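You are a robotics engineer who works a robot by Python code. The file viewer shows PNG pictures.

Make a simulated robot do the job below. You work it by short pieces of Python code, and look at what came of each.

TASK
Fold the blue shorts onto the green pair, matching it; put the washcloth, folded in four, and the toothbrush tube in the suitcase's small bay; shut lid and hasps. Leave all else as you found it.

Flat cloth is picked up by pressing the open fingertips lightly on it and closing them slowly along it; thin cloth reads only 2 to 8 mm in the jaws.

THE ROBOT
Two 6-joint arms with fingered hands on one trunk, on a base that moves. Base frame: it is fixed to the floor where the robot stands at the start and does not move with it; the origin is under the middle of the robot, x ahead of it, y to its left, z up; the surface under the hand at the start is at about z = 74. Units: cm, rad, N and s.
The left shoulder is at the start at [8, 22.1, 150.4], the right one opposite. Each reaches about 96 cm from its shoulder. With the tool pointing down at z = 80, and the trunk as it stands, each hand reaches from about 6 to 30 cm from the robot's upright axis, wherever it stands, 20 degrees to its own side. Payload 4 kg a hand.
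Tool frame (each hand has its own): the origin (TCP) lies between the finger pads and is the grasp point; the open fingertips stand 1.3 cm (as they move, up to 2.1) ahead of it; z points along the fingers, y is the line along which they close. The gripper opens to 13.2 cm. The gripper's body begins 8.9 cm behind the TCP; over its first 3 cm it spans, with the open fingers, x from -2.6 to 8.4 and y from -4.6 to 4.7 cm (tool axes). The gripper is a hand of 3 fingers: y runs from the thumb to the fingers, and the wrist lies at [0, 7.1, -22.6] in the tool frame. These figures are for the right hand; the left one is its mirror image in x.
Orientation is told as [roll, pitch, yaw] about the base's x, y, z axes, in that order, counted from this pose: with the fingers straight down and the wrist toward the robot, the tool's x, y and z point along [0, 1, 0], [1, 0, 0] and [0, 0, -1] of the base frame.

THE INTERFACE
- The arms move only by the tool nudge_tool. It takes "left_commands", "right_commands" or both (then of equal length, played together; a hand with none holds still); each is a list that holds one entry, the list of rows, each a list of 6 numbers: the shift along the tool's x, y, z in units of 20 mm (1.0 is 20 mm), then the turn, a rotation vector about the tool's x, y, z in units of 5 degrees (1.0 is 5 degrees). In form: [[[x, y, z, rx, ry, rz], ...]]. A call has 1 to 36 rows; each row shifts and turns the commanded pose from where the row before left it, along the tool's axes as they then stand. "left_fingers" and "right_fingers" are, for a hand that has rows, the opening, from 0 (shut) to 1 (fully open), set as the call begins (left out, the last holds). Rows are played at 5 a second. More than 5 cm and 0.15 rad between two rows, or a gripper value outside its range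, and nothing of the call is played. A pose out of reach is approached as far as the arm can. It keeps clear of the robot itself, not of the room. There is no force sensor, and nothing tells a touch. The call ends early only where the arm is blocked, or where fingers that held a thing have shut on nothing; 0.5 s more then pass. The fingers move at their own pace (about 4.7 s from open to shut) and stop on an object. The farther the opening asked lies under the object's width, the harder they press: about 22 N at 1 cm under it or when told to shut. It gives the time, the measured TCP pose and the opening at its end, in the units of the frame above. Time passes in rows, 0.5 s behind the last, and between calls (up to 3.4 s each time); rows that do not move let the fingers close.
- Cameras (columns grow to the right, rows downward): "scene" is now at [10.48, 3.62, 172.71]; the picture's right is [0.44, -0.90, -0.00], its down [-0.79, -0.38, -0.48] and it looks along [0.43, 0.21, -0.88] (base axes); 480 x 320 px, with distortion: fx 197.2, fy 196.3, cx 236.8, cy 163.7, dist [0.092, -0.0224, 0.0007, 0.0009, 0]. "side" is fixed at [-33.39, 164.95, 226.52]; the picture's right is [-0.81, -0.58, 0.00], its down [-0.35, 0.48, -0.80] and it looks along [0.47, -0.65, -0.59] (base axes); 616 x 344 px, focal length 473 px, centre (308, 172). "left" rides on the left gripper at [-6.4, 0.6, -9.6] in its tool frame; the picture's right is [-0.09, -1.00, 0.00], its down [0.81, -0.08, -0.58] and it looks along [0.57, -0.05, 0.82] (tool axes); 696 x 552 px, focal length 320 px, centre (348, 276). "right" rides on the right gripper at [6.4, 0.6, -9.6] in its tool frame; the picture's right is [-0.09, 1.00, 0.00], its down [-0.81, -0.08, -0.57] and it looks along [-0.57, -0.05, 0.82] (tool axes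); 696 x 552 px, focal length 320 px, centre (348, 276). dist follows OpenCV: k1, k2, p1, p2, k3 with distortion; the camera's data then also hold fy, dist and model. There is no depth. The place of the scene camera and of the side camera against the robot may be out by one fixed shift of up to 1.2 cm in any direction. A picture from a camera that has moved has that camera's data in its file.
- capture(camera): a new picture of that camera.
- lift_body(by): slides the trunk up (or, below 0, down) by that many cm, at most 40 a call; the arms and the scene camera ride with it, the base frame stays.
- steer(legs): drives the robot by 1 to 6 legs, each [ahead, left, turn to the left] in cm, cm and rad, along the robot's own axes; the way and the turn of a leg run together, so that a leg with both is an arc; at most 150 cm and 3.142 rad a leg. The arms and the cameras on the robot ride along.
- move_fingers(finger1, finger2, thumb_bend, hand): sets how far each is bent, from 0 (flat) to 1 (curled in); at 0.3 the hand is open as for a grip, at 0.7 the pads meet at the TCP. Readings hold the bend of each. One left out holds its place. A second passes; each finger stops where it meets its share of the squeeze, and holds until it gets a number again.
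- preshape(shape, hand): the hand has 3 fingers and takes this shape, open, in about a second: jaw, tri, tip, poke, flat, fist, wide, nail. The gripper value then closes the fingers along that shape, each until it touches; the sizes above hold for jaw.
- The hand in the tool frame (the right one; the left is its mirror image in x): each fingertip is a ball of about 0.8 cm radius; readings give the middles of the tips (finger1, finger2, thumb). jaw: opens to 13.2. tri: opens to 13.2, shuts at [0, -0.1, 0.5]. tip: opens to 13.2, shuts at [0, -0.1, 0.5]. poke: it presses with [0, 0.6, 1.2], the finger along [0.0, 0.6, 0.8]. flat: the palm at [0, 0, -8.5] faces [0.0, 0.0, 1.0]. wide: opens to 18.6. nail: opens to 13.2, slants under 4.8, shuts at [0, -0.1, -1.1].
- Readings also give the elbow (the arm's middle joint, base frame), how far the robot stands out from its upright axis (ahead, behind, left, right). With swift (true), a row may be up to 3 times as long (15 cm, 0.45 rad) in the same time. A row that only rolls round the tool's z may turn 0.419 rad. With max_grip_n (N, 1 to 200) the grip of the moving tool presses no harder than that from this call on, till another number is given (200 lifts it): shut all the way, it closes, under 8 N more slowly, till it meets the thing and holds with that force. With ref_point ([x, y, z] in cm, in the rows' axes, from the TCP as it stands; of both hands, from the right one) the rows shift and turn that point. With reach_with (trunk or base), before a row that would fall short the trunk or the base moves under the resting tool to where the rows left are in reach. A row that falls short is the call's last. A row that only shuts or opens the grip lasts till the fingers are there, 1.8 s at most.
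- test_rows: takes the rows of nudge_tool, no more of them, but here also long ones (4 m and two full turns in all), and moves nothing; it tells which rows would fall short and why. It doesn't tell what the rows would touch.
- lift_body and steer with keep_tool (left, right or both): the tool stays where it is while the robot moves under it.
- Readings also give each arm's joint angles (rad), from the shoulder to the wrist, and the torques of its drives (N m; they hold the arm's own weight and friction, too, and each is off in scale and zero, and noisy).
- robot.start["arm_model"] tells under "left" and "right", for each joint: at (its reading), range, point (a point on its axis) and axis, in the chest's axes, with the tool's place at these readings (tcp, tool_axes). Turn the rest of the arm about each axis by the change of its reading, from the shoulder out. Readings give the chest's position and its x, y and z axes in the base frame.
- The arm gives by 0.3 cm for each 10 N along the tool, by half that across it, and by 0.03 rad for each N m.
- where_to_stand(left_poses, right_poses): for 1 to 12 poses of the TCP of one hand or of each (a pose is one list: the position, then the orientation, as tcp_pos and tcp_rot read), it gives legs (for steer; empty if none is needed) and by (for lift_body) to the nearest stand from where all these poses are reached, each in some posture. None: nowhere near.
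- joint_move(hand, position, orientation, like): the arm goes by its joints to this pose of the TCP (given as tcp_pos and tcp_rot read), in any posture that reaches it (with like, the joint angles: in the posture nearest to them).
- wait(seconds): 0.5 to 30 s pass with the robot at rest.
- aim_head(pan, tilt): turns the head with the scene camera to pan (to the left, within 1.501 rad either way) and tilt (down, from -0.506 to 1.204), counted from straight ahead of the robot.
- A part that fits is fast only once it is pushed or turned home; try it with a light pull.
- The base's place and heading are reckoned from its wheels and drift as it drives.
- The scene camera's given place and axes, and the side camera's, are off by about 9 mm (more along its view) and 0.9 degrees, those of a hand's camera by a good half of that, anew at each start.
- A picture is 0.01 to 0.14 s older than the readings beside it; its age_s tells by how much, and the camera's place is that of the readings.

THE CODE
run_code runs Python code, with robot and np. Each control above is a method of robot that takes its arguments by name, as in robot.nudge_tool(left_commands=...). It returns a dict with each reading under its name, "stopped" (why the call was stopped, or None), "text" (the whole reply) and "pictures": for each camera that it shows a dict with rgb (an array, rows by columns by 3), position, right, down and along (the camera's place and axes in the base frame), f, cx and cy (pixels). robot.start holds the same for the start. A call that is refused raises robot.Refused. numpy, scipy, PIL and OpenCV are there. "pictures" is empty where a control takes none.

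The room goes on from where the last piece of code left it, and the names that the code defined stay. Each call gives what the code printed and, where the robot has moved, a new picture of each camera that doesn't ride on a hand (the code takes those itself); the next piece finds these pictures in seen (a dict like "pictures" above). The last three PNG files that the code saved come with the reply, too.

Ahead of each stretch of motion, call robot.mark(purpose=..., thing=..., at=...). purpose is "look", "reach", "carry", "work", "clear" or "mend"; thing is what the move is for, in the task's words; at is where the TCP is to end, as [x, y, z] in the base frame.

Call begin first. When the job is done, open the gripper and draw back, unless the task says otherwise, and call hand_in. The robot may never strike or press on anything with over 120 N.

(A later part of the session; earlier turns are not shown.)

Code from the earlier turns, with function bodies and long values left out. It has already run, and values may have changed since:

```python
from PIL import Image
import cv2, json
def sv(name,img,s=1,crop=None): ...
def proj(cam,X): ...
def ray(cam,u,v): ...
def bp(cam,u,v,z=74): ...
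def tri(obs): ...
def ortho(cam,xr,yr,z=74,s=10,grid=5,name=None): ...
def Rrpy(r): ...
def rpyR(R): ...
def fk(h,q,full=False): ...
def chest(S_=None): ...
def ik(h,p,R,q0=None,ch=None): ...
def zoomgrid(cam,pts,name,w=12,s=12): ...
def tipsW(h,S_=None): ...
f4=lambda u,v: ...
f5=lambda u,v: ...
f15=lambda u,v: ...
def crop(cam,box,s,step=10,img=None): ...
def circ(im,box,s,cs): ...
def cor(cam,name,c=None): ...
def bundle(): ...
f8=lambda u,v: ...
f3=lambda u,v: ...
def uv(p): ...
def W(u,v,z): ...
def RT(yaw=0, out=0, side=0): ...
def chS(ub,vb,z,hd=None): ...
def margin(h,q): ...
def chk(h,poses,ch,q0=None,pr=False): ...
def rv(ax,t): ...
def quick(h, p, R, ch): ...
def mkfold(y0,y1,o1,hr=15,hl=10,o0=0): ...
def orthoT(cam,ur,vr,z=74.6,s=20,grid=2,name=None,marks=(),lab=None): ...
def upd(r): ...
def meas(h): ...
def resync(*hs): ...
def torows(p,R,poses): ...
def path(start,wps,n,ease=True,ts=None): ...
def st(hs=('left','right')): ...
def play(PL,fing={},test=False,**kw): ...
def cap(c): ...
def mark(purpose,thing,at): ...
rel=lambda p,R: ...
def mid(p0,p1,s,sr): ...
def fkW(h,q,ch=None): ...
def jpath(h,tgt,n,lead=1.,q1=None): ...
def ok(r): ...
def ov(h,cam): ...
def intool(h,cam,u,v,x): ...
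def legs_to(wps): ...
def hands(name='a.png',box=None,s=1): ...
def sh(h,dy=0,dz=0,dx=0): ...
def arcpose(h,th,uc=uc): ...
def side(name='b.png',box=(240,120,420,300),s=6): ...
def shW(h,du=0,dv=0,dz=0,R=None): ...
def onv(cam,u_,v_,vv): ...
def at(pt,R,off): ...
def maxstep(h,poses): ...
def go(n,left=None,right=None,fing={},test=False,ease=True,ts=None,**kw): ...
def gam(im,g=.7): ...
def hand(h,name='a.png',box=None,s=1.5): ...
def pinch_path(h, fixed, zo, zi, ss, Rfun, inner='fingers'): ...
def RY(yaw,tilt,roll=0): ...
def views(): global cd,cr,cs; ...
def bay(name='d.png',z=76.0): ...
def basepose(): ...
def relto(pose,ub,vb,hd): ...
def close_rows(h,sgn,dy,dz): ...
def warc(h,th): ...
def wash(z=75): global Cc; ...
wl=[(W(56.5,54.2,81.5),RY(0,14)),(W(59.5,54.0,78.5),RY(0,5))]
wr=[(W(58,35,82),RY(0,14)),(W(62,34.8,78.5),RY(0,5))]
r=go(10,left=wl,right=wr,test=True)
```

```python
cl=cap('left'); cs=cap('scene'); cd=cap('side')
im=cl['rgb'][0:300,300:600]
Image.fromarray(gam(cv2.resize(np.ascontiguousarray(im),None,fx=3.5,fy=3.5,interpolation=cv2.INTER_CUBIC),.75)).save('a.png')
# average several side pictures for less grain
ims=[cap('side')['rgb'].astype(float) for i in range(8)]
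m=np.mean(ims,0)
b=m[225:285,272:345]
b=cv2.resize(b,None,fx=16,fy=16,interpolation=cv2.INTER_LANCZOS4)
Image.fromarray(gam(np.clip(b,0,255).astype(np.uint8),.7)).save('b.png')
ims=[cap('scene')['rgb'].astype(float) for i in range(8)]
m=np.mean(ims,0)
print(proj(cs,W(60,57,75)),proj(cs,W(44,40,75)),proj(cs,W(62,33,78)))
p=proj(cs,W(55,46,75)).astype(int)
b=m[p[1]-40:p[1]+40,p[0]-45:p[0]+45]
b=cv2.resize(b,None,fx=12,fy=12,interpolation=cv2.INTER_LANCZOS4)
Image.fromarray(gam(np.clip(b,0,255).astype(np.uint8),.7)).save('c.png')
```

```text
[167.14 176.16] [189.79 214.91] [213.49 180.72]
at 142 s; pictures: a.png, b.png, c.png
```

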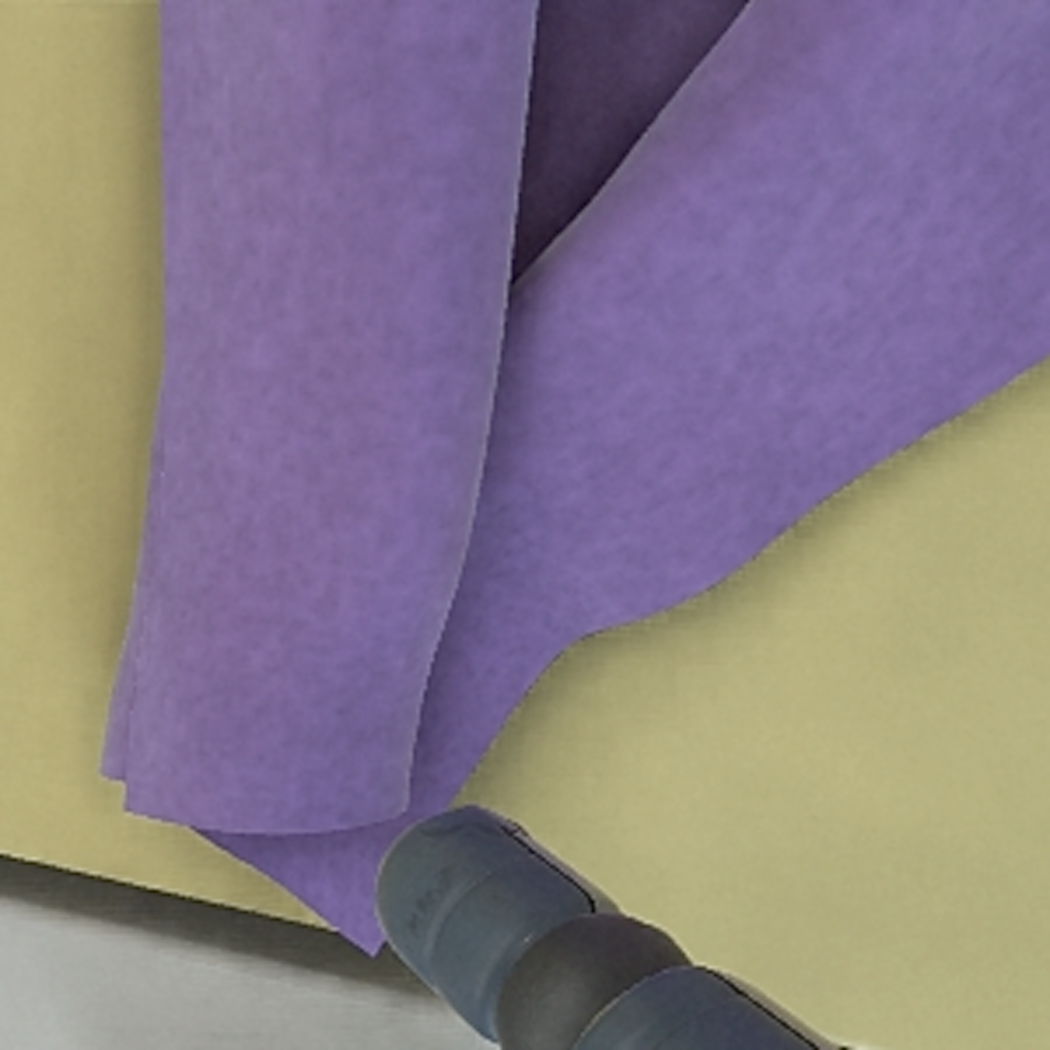

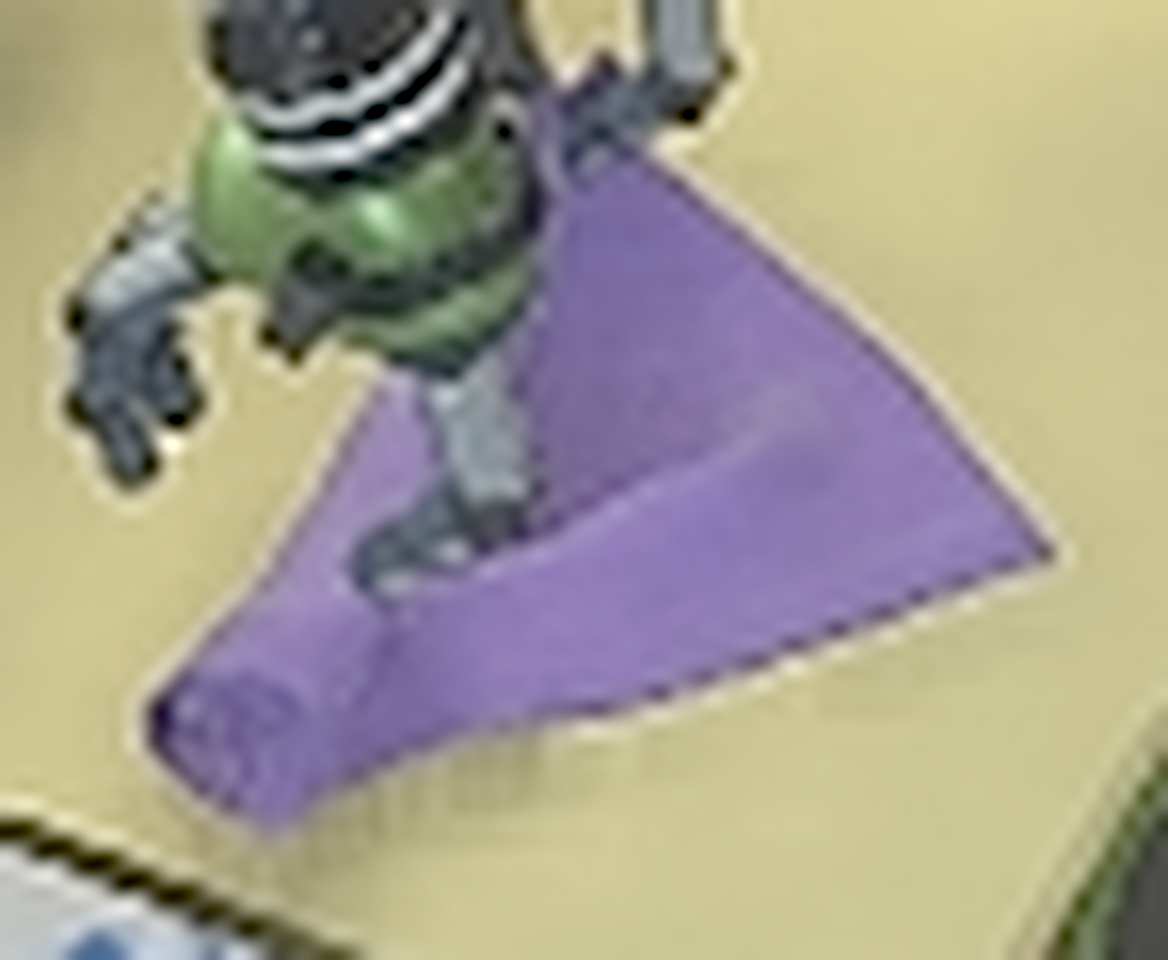

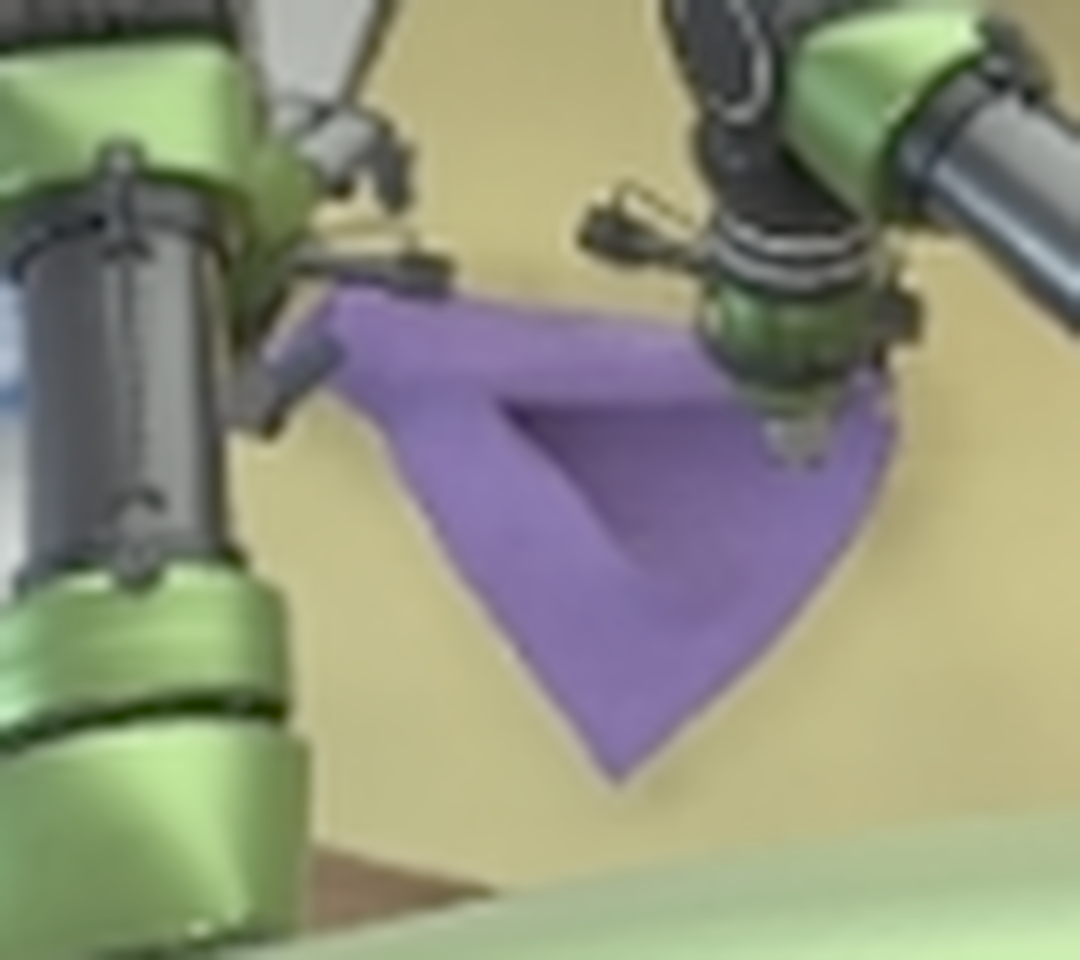

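```python
tg=[(W(62.5,35.3,88.5),RY(0,14))]
r=go(8,right=tg,test=True)
if ok(r):
    mark('mend','washcloth',tg[-1][0]); go(8,right=tg)
    Cc=hands(); side('b.png',(255,200,375,305),10)
    cs=cap('scene'); p=proj(cs,W(55,46,77)).astype(int)
    b=cs['rgb'][p[1]-45:p[1]+40,p[0]-45:p[0]+45]
    Image.fromarray(gam(cv2.resize(np.ascontiguousarray(b),None,fx=11,fy=11,interpolation=cv2.INTER_LANCZOS4),.7)).save('c.png')
```

```text
every row is in reach
right fingertips at the last pose, as now bent (base frame): [[57.5, 44.7, 88.2], [57.8, 42.3, 88.1], [56.2, 43.3, 87.9]]
right uvz [62.42 35.33 88.55] cmd err [-0.08  0.03  0.05] rot err [0.09 0.15 0.23] w 0.0 q [-0.75, 0.145, 0.0, 1.489, 0.41, -1.843, 1.129] 
   tips [[63.06, 36.5, 88.15], [63.09, 34.11, 88.0], [61.48, 35.34, 87.89]] tq [-0.13, 12.57, 0.21, 6.98, 0.23, -0.25, -0.09]
base [25.54, 19.33, 0.448] chest z 150.38 t 143.9 stopped None
at 144 s; pictures: scene, side, a.png, b.png, c.png
```

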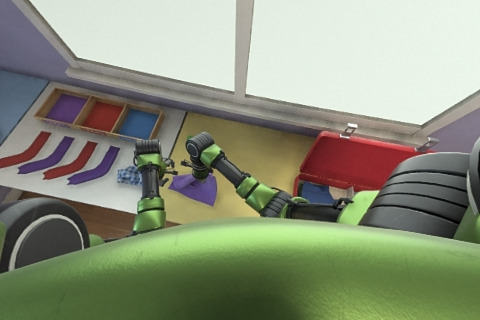

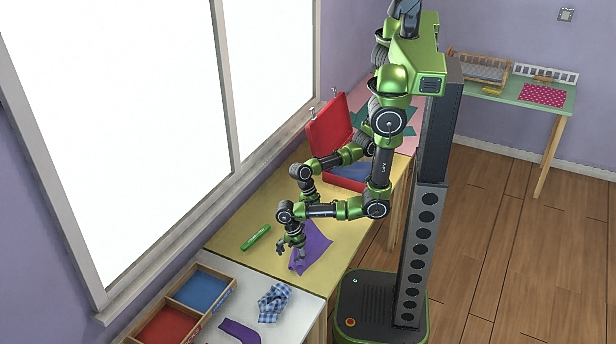

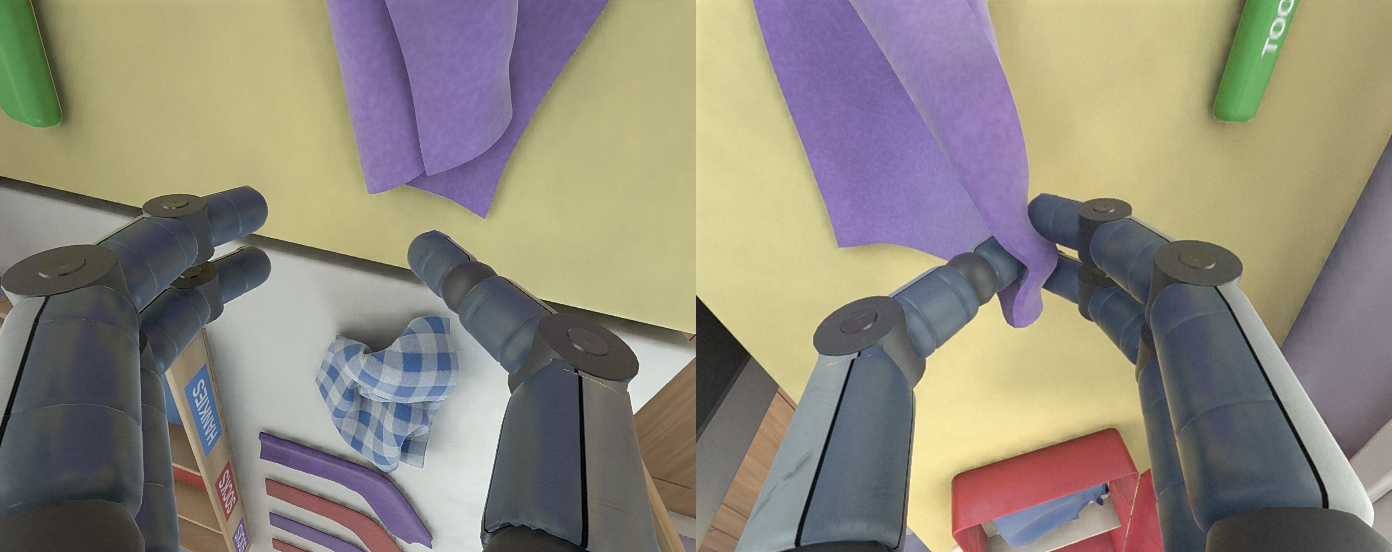

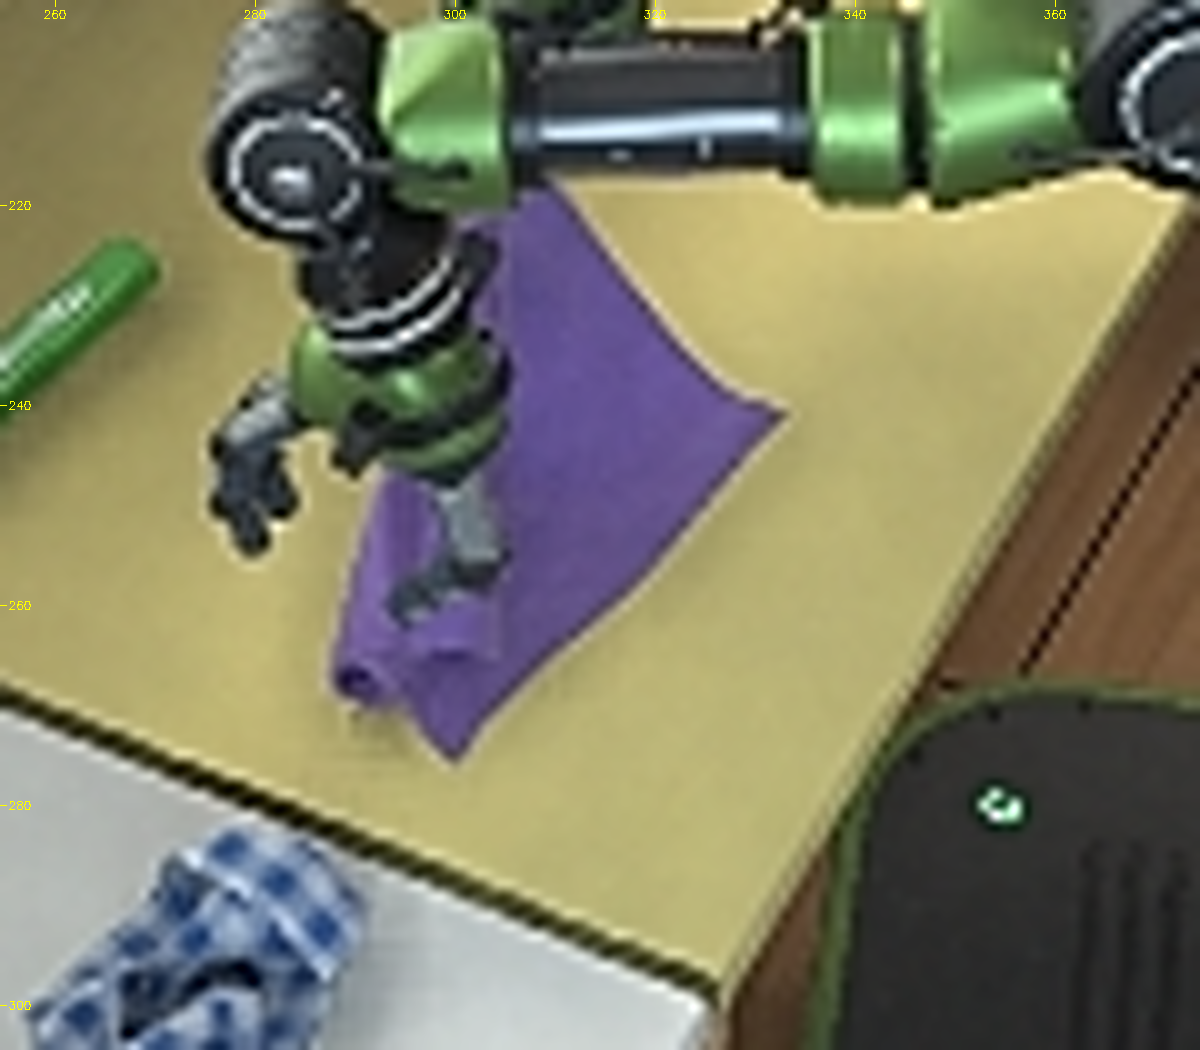

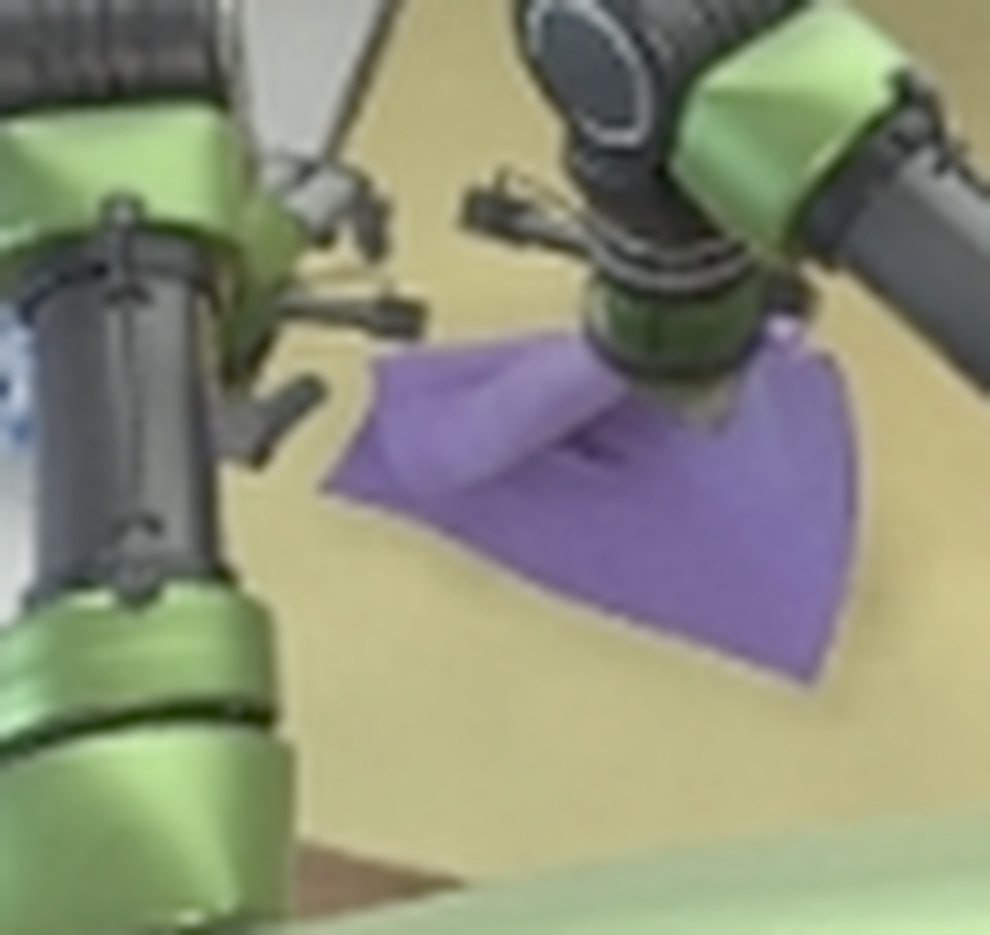

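```python
cl=cap('left'); cs=cap('scene'); cd=cap('side'); cr=cap('right')
im=cl['rgb'][0:260,300:620]
Image.fromarray(gam(cv2.resize(np.ascontiguousarray(im),None,fx=3.5,fy=3.5,interpolation=cv2.INTER_CUBIC),.75)).save('a.png')
m=np.mean([cap('side')['rgb'].astype(float) for i in range(8)],0)
b=m[235:285,280:325]
b=cv2.resize(b,None,fx=20,fy=20,interpolation=cv2.INTER_LANCZOS4)
b=np.clip((b-40)*1.5,0,255)
Image.fromarray(b.astype(np.uint8)).save('b.png')
m=np.mean([cap('scene')['rgb'].astype(float) for i in range(8)],0)
b=m[165:210,160:215]
b=cv2.resize(b,None,fx=20,fy=20,interpolation=cv2.INTER_LANCZOS4)
b=np.clip((b-60)*1.8,0,255)
Image.fromarray(b.astype(np.uint8)).save('c.png')
for nm,px in dict(topcorner=(427,176),nose=(512,120),nose2=(498,142),back=(370,194),low=(486,218)).items():
    for z in (74.6,76,77,78,79):
        X=bp(cl,*px,z); print(nm,z,uv(X),'side',(proj(cd,X)-[280,235]+.5)*20,'scene',(proj(cs,X)-[160,165]+.5)*20)
```

```text
topcorner 74.6 [57.42 53.25 74.6 ] side [289.62 703.2 ] scene [265.51 363.33]
topcorner 76 [57.41 52.85 76.  ] side [297.36 645.15] scene [265.23 351.67]
topcorner 77 [57.41 52.57 77.  ] side [302.91 603.49] scene [265.03 343.15]
topcorner 78 [57.4  52.28 78.  ] side [308.48 561.66] scene [264.83 334.46]
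topcorner 79 [57.4  51.99 79.  ] side [314.08 519.65] scene [264.62 325.61]
nose 74.6 [54.2  50.05 74.6 ] side [496.35 652.64] scene [345.67 511.31]
nose 76 [54.45 49.9  76.  ] side [488.52 598.68] scene [340.08 489.62]
nose 77 [54.62 49.8  77.  ] side [482.89 559.93] scene [336.  473.8]
nose 78 [54.8  49.69 78.  ] side [477.23 520.99] scene [331.84 457.69]
nose 79 [54.97 49.58 79.  ] side [471.55 481.86] scene [327.6 441.3]
nose2 74.6 [54.48 51.07 74.6 ] side [462.2  680.94] scene [309.98 492.23]
nose2 76 [54.7  50.84 76.  ] side [456.92 624.7 ] scene [306.77 471.84]
nose2 77 [54.86 50.68 77.  ] side [453.12 584.31] scene [304.42 456.97]
nose2 78 [55.02 50.51 78.  ] side [449.31 543.76] scene [302.03 441.82]
nose2 79 [55.18 50.35 79.  ] side [445.48 503.02] scene [299.59 426.4 ]
back 74.6 [60.38 54.83 74.6 ] side [129.53 705.54] scene [244.93 241.6 ]
back 76 [60.14 54.31 76.  ] side [149.36 647.31] scene [245.98 237.99]
back 77 [59.97 53.94 77.  ] side [163.59 605.52] scene [246.76 235.36]
back 78 [59.8  53.56 78.  ] side [177.87 563.56] scene [247.55 232.67]
back 79 [59.63 53.19 79.  ] side [192.22 521.42] scene [248.36 229.92]
low 74.6 [53.77 54.94 74.6 ] side [404.69 820.54] scene [149.54 486.88]
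low 76 [54.05 54.41 76.  ] side [403.72 752.83] scene [157.04 466.8 ]
low 77 [54.25 54.03 77.  ] side [403.03 704.31] scene [162.5  452.16]
low 78 [54.45 53.65 78.  ] side [402.34 655.67] scene [168.05 437.25]
low 79 [54.65 53.27 79.  ] side [401.64 606.89] scene [173.71 422.08]
at 144 s; pictures: a.png, b.png, c.png
```

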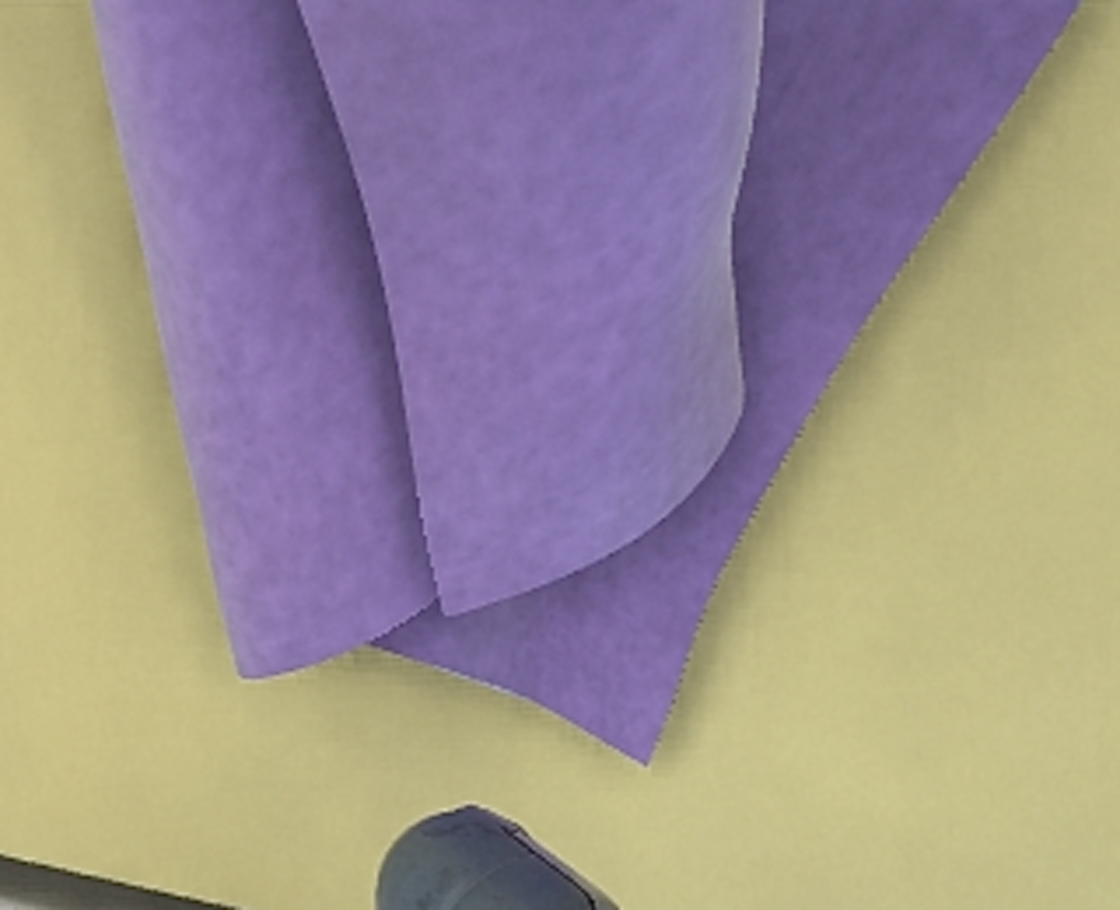

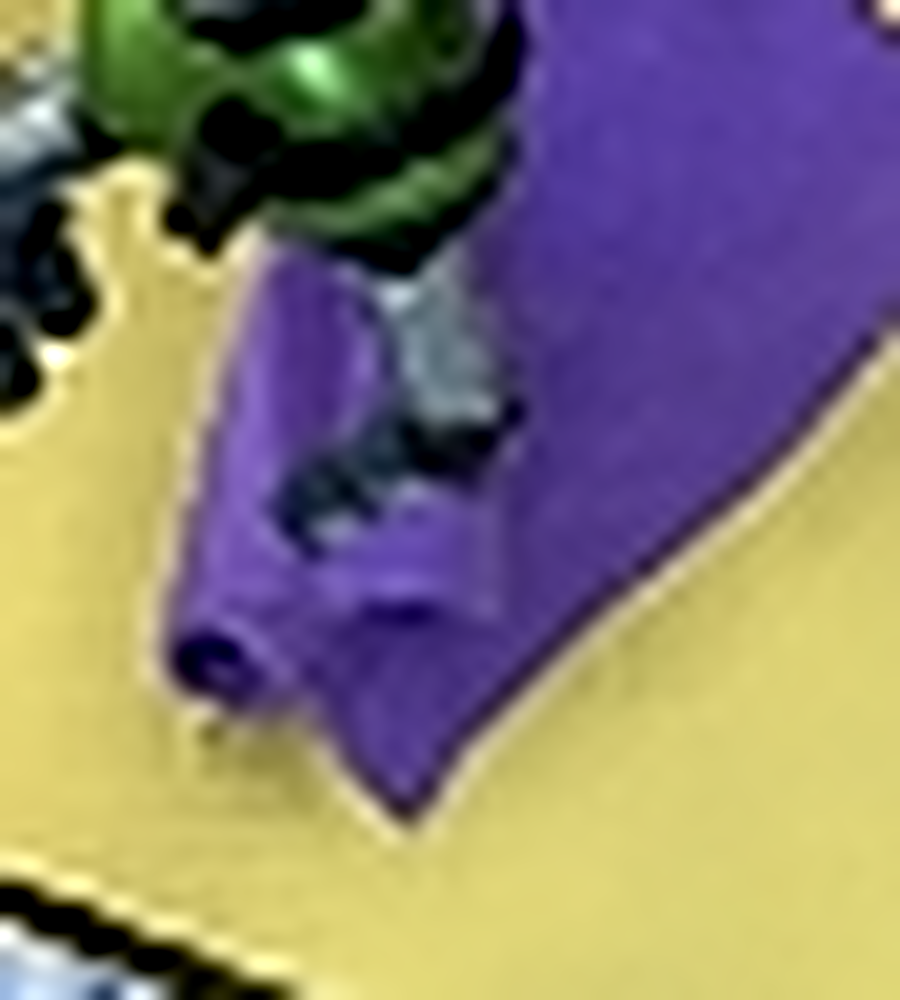

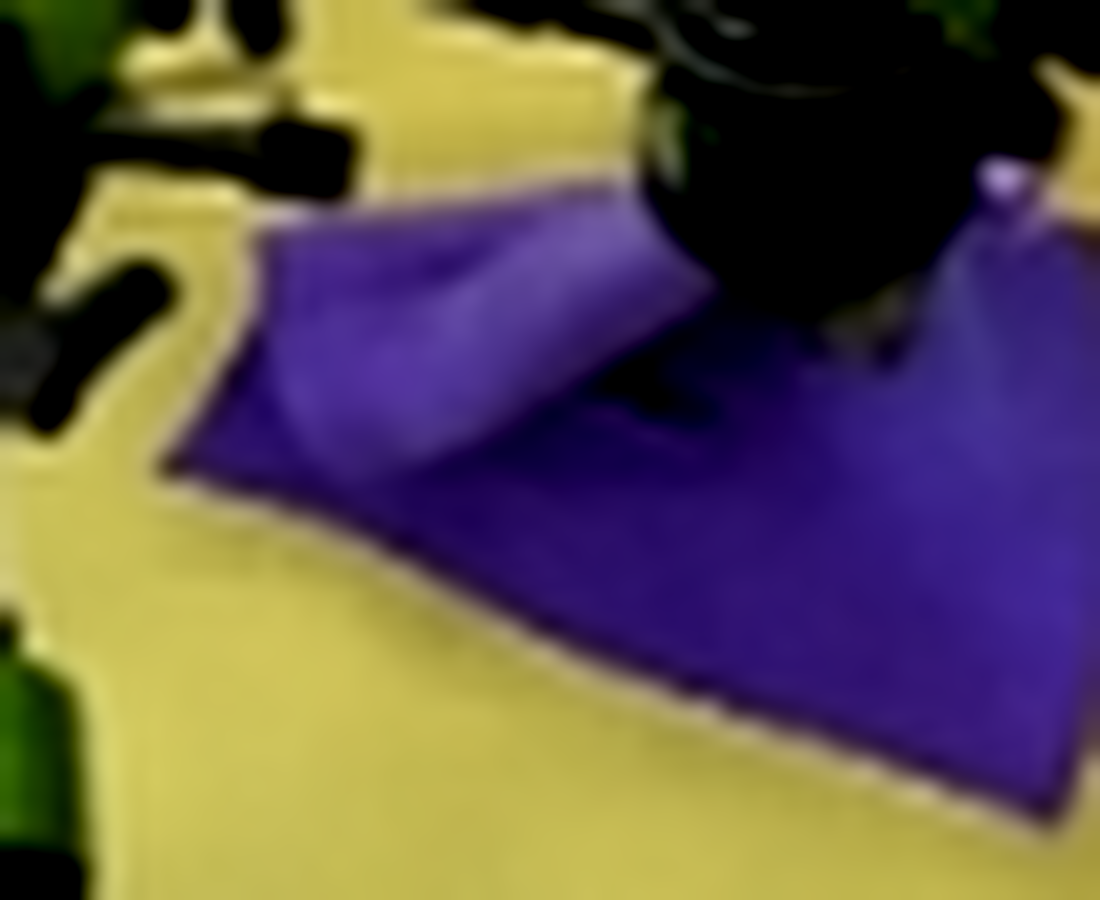

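```python
cl0=cl
Rp=RY(14,10,-18)
pre=(W(56.8,51.0,82.3),Rp)
fin=(W(56.5,49.6,78.8),Rp)
r=go(6,left=[pre,fin],test=True)
print(chk('left',[pre,fin],chest(),pr=True))
print(uv(Rp[:,0]),uv(Rp[:,1]),uv(Rp[:,2]))
```

```text
left hand would fall short: row 4 (row 4: joint 5 at its end (1 is at the shoulder); short by 0.7 cm and 0.052 rad; another posture of the arm reaches the last pose; with reach_with the robot looks for a place from which the rows are in reach)
left fingertips at the last pose, as now bent (base frame): [[52.8, 56.7, 79.3], [52.1, 58.9, 78.6], [46.3, 55.4, 77.9]]
left [56.8 51.  82.3] [ 0.28 -0.06  0.    1.5   0.06 -2.01 -0.47] err 0.51 elbow [ 30.06  39.82 112.76] wrist [ 57.85  58.34 104.44]
left [56.5 49.6 78.8] [ 0.24 -0.05  0.    1.38  0.07 -1.93 -0.45] err 0.00 elbow [ 30.47  40.02 112.79] wrist [ 57.96  57.15 101.15]
(np.float64(4.440892098500626e-16), np.float64(0.5147886614626469))
[-0.18  0.94 -0.3 ] [0.96 0.24 0.17] [ 0.24 -0.26 -0.94]
at 144 s; pictures: scene, side
```

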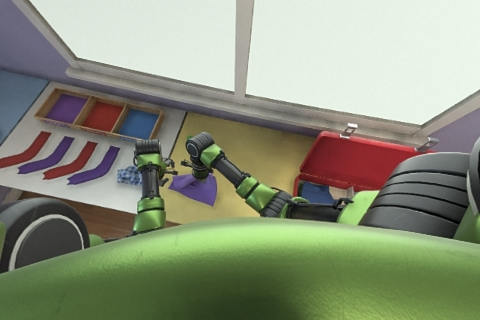

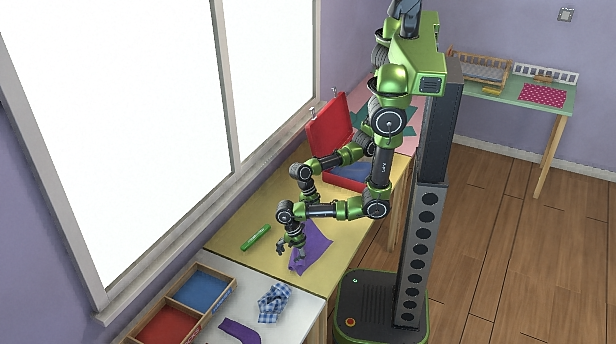

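```python
pre=(W(56.9,51.3,82.6),RY(14,17,-16))
fin=(W(56.5,49.6,78.8),RY(14,12,-18))
r=go(6,left=[pre,fin],test=True)
if ok(r):
    mark('mend','washcloth',fin[0]); go(5,left=[pre],fing={'left':4.0})
    cl=hand('left','a.png',s=1.7); side('b.png',(255,200,375,305),10)
```

```text
every row is in reach
left fingertips at the last pose, as now bent (base frame): [[52.8, 56.7, 79.4], [52.1, 58.9, 78.7], [46.3, 55.4, 77.8]]
left uvz [56.79 51.31 82.68] cmd err [-0.11  0.01  0.08] rot err [ 0.21 -0.06  0.07] w 4.08 q [0.286, -0.14, 0.0, 1.613, 0.061, -1.934, -0.48] 
   tips [[59.76, 50.71, 83.37], [59.35, 53.05, 82.78], [54.28, 50.56, 81.45]] tq [-0.33, 5.56, -0.24, 8.0, 0.36, -0.37, 0.0]
base [25.54, 19.33, 0.448] chest z 150.38 t 145.4 stopped None
at 145 s; pictures: scene, side, a.png, b.png
```

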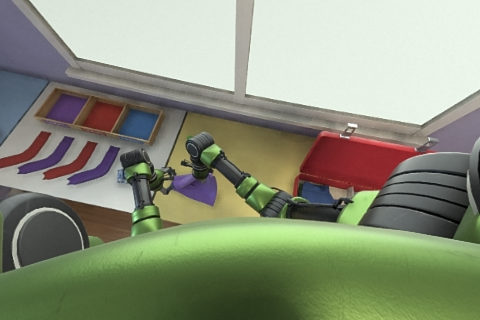

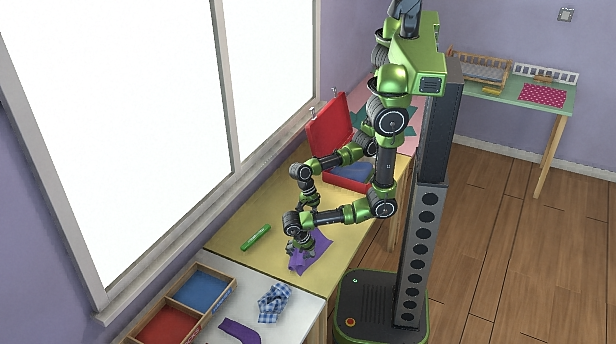

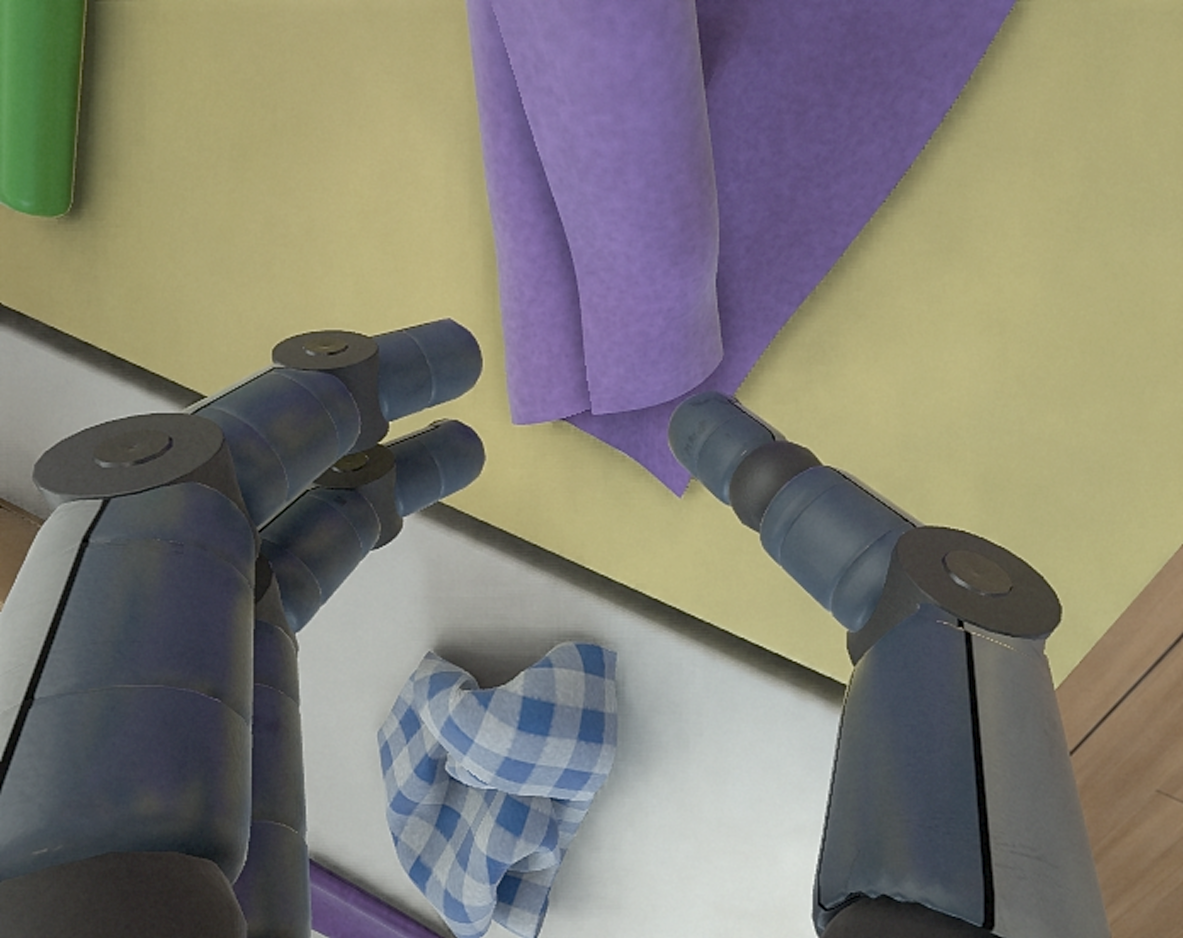

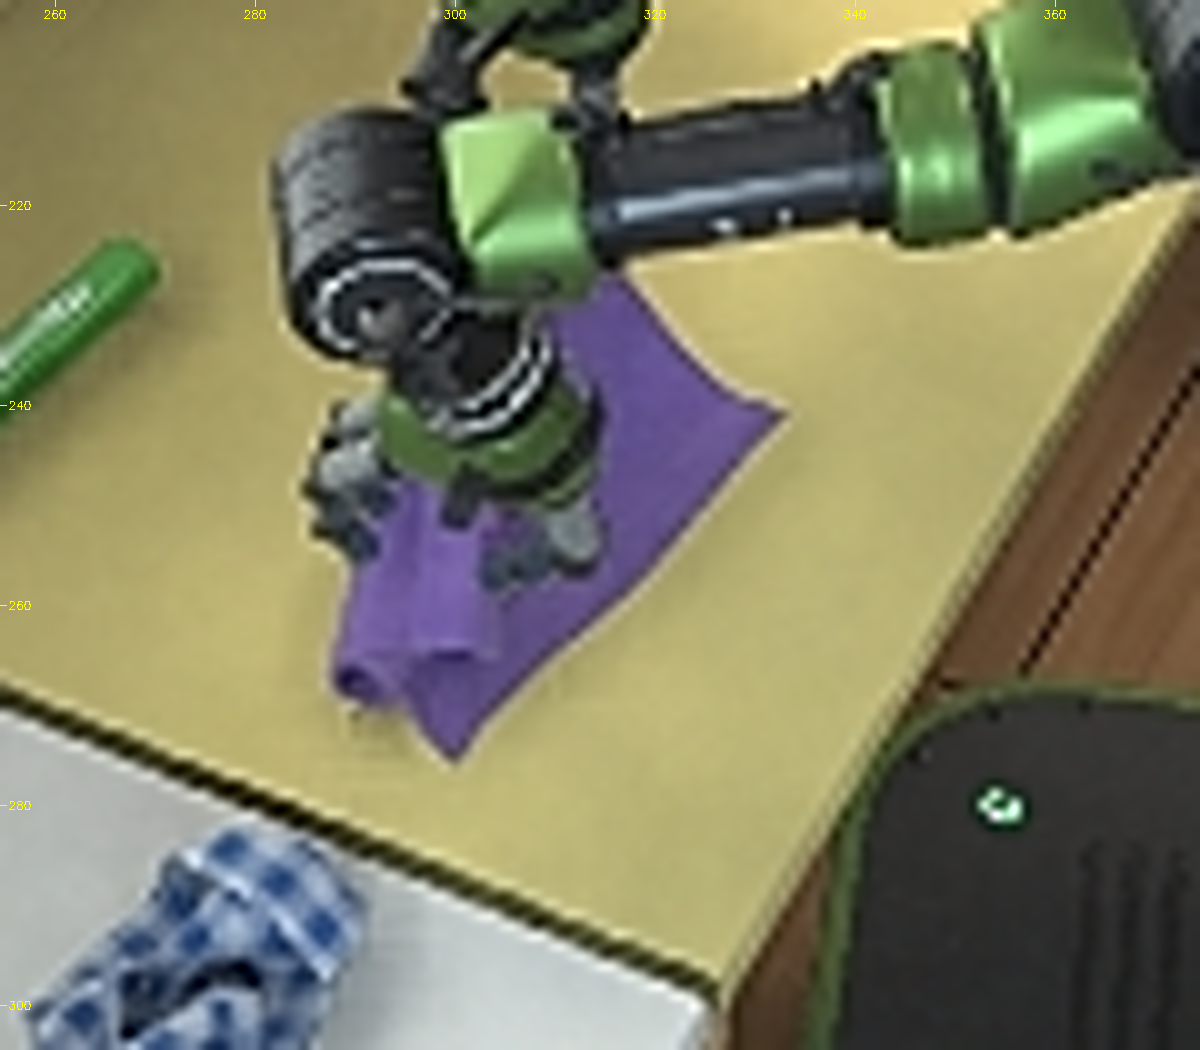

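```python
cl1=cl
print(uv(cl0['position']),uv(cl1['position']))
for nm,p0,p1 in [('corner',(427,175.7),(593/1.7,414/1.7)),('back',(369.5,193.7),(514/1.7,424/1.7)),('low',(485.3,219),(682/1.7,498/1.7)),('nose',(512.5,116),(722/1.7,357/1.7)),('kink',(509,64),(717/1.7,275/1.7))]:
    X,e=tri([(cl0,*p0),(cl1,*p1)]); print(nm,uv(X),e)
# dense stereo through texture: plane sweep
def sweep(c0,c1,ur,vr,zs,s=10,win=13):
    sc=[]
    for z in zs:
        A=orthoT(c0,ur,vr,z,s,0).astype(np.float32).mean(2); B=orthoT(c1,ur,vr,z,s,0).astype(np.float32).mean(2)
        A=cv2.GaussianBlur(A,(0,0),.7)-cv2.GaussianBlur(A,(0,0),4); B=cv2.GaussianBlur(B,(0,0),.7)-cv2.GaussianBlur(B,(0,0),4)
        g=lambda x:cv2.GaussianBlur(x,(0,0),win/3)
        sc.append(g(A*B)/np.sqrt(g(A*A)*g(B*B)+1e-6))
    sc=np.array(sc); return zs[sc.argmax(0)],sc.max(0)
zs=np.arange(74,84,.1)
Zm,Q=sweep(cl0,cl1,(51,63),(44,57),zs,s=20,win=21)
print('     ',np.arange(55,45,-1))
for u_ in np.arange(62,52,-.5):
    print(u_,' '.join('%5.1f%s'%(Zm[int((63-u_)*20),int((57-v_)*20)],'*' if Q[int((63-u_)*20),int((57-v_)*20)]>.6 else ' ') for v_ in np.arange(55,45,-1)))
m=np.mean([cap('side')['rgb'].astype(float) for i in range(8)],0)
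b=m[240:285,280:320]
b=cv2.resize(b,None,fx=22,fy=22,interpolation=cv2.INTER_LANCZOS4)
Image.fromarray(np.clip((b-40)*1.5,0,255).astype(np.uint8)).save('b.png')
```

```text
[57.34 48.13 92.52] [54.51 47.7  93.22]
corner [57.41 52.54 77.06] [array([-0. ,  0.2]), array([ 0. , -0.2])]
back [60.21 54.38 75.76] [array([ 0. , -0.1]), array([-0. ,  0.1])]
low [53.74 55.07 74.35] [array([ 0.1, -0.4]), array([-0.1,  0.3])]
nose [54.41 49.76 75.53] [array([ 0.2, -0.9]), array([-0.2,  0.7])]
kink [55.41 47.77 77.06] [array([ 2.1, -6.7]), array([-1.8,  4.5])]
      [55 54 53 52 51 50 49 48 47 46]
62.0  76.3   77.5   75.0   75.7   76.0   76.7*  76.9*  77.9   83.5   75.6 
61.5  74.4   77.7   76.7   76.1   76.3   76.9*  77.1*  77.9   74.4   76.7 
61.0  74.6   75.8   76.0   76.2   76.7*  77.2*  77.4*  78.1*  78.7   78.2 
60.5  75.3   76.0*  76.4*  76.7   77.0*  77.4*  77.7*  78.4   79.7   75.5 
60.0  75.8   76.3*  76.7*  77.0*  77.1*  77.4*  77.9*  79.0*  79.4   76.5 
59.5  81.2*  76.6*  76.9*  77.1*  77.2*  77.7*  78.2*  78.8*  79.4   77.6 
59.0  81.6*  76.9*  76.9*  77.1*  77.5*  77.9*  78.2*  78.7*  79.2   79.0 
58.5  81.4*  83.0*  77.0*  77.3*  77.6*  77.9*  78.1*  78.6*  79.4   79.9 
58.0  81.8*  83.5*  77.0*  77.3*  77.6*  77.8*  78.1*  78.8*  80.9   80.9 
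57.5  82.9*  83.9*  77.0*  77.2*  77.5*  77.9*  78.3*  78.8*  81.6   82.2 
57.0  83.0*  83.9*  77.0*  77.2*  77.5*  77.9*  78.2*  78.7*  74.0   75.5 
56.5  82.9   75.3*  76.5*  77.0*  77.3*  77.8*  78.0*  78.4   81.8   78.1 
56.0  74.5   74.9*  76.0   76.9*  76.9*  77.6*  77.8   76.6   77.5   78.0 
55.5  74.5*  74.7*  74.7   76.8*  76.7*  76.6   75.7*  76.4*  77.4*  77.9 
55.0  74.5*  74.7*  74.5   76.8   76.5*  75.7*  75.6*  76.1*  77.2   77.6 
54.5  74.5*  74.9   81.0   78.2   76.3   75.6*  75.5*  76.0*  76.8   74.4 
54.0  74.5*  74.7   74.3   82.3   75.9   75.5*  75.4*  74.6   74.5*  83.7 
53.5  74.6*  83.8*  83.9*  82.0   74.5   74.5   74.5*  74.5*  74.5*  82.1 
53.0  82.4   83.3*  83.9*  81.7   74.2   74.3*  74.4*  74.5*  74.5*  81.7 
52.5  81.9*  82.8*  83.9*  83.0   74.0   74.0*  74.2*  74.4*  74.4*  78.7
at 145 s; pictures: b.png
```

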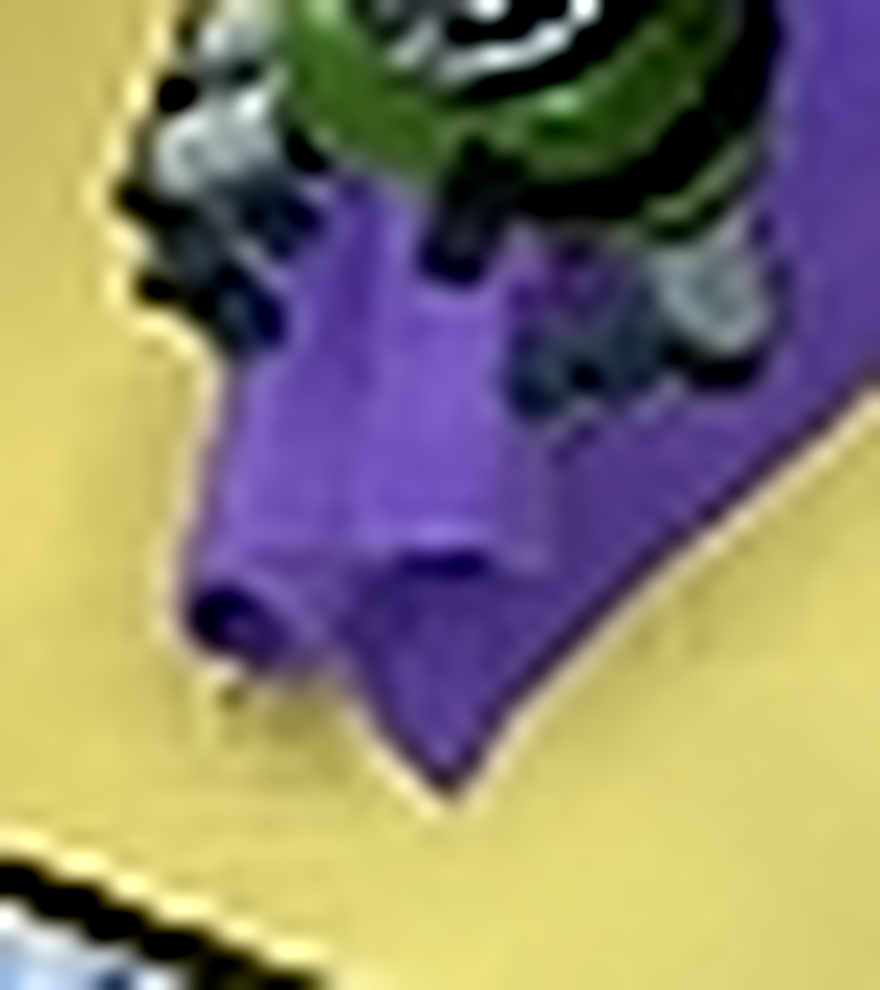

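```python
cr=cap('right'); cs=cap('scene'); cd=cap('side')
print('NR',uv(bp(cr,839-696,247,74.4)),uv(bp(cd,255+787/10-.5,200+413/10-.5,74.4)))
orthoT(cr,(44,70),(22,48),z=74.4,s=30,name='a.png')
ch=chest()
for u_,v_,z_,yaw,tl in [(52,53.5,75.7,-11,4),(53.5,52.5,75.7,-5,4),(56,52.5,75.9,-5,12),(56,52.5,86,0,25),(56,52.5,98,0,42),(56,52.5,98,0,36),(68,52.5,88,0,25),(57,52.5,77,0,8)]:
    chk('left',[(W(u_,v_,z_),RY(yaw,tl))],ch,pr=True)
    chk('right',[(W(u_,v_-19.6,z_),RY(yaw,tl))],ch,pr=True)
print([ (j['range']) for j in robot.start['arm_model']['left']['joints']] if 'joints' in robot.start['arm_model']['left'] else robot.start['arm_model']['left'].keys())
```

```text
NR [49.95 30.44 74.4 ] [49.97 30.37 74.4 ]
left [52.  53.5 75.7] [ 0.13 -0.1   0.    1.36 -0.36 -1.78 -0.61] err 0.00 elbow [ 28.95  39.07 112.73] wrist [57.37 52.45 98.69]
right [52.  33.9 75.7] [-0.86  0.11  0.    1.12  0.62 -1.42  1.21] err 0.00 elbow [ 45.4    4.23 113.54] wrist [57.38 32.86 98.69]
left [53.5 52.5 75.7] [ 0.1  -0.06  0.    1.32 -0.29 -1.82 -0.49] err 0.00 elbow [ 30.13  39.57 112.76] wrist [58.95 52.02 98.69]
right [53.5 32.9 75.7] [-0.82  0.12  0.    1.11  0.59 -1.49  1.09] err 0.00 elbow [ 45.81   4.35 113.6 ] wrist [58.96 32.43 98.69]
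left [56.  52.5 75.9] [ 0.11 -0.09  0.    1.37 -0.23 -1.71 -0.49] err 0.00 elbow [ 29.3   39.22 112.74] wrist [58.21 52.31 99.43]
right [56.  32.9 75.9] [-0.84  0.11  0.    1.15  0.46 -1.45  1.14] err 0.00 elbow [ 45.48   4.01 113.51] wrist [58.22 32.71 99.43]
left [56.  52.5 86. ] [ 0.2  -0.28  0.    1.84 -0.13 -1.8  -0.53] err 0.00 elbow [ 23.05  35.77 113.3 ] wrist [ 52.87  52.5  109.43]
right [56.  32.9 86. ] [-0.97 -0.02  0.    1.6   0.25 -1.65  1.3 ] err 0.00 elbow [ 43.26   0.05 112.84] wrist [ 52.87  32.91 109.43]
left [56.  52.5 98. ] [ 0.35 -0.43  0.    2.25  0.02 -1.79 -0.66] err 0.00 elbow [ 19.26  31.58 114.7 ] wrist [ 46.16  52.5  119.49]
right [56.  32.9 98. ] [-1.15 -0.04  0.    1.91 -0.04 -1.87  1.45] err 0.00 elbow [ 42.61  -0.65 112.78] wrist [ 46.16  32.91 119.49]
left [56.  52.5 98. ] [ 0.29 -0.37  0.    2.23 -0.04 -1.92 -0.62] err 0.00 elbow [ 20.58  33.35 114.06] wrist [ 48.46  52.5  120.4 ]
right [56.  32.9 98. ] [-1.09 -0.02  0.    1.93  0.07 -1.91  1.43] err 0.00 elbow [ 42.85  -0.18 112.81] wrist [ 48.46  32.9  120.4 ]
left [68.  52.5 88. ] [ 0.05  0.01  0.    1.63 -0.09 -1.88 -0.38] err 0.00 elbow [ 32.68  40.45 112.97] wrist [ 64.87  52.5  111.43]
right [68.  32.9 88. ] [-0.7   0.11  0.    1.5   0.23 -1.76  1.04] err 0.00 elbow [ 46.64   3.81 113.58] wrist [ 64.87  32.9  111.43]
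left [57.  52.5 77. ] [ 0.09 -0.03  0.    1.34 -0.21 -1.83 -0.4 ] err 0.00 elbow [ 31.32  40.06 112.83] wrist [ 60.86  52.5  100.32]
right [57.  32.9 77. ] [-0.78  0.13  0.    1.15  0.49 -1.56  1.02] err 0.00 elbow [ 46.36   4.74 113.74] wrist [ 60.86  32.91 100.32]
dict_keys(['at', 'range', 'point', 'axis', 'slides', 'tcp', 'tool_axes'])
at 145 s; pictures: a.png
```

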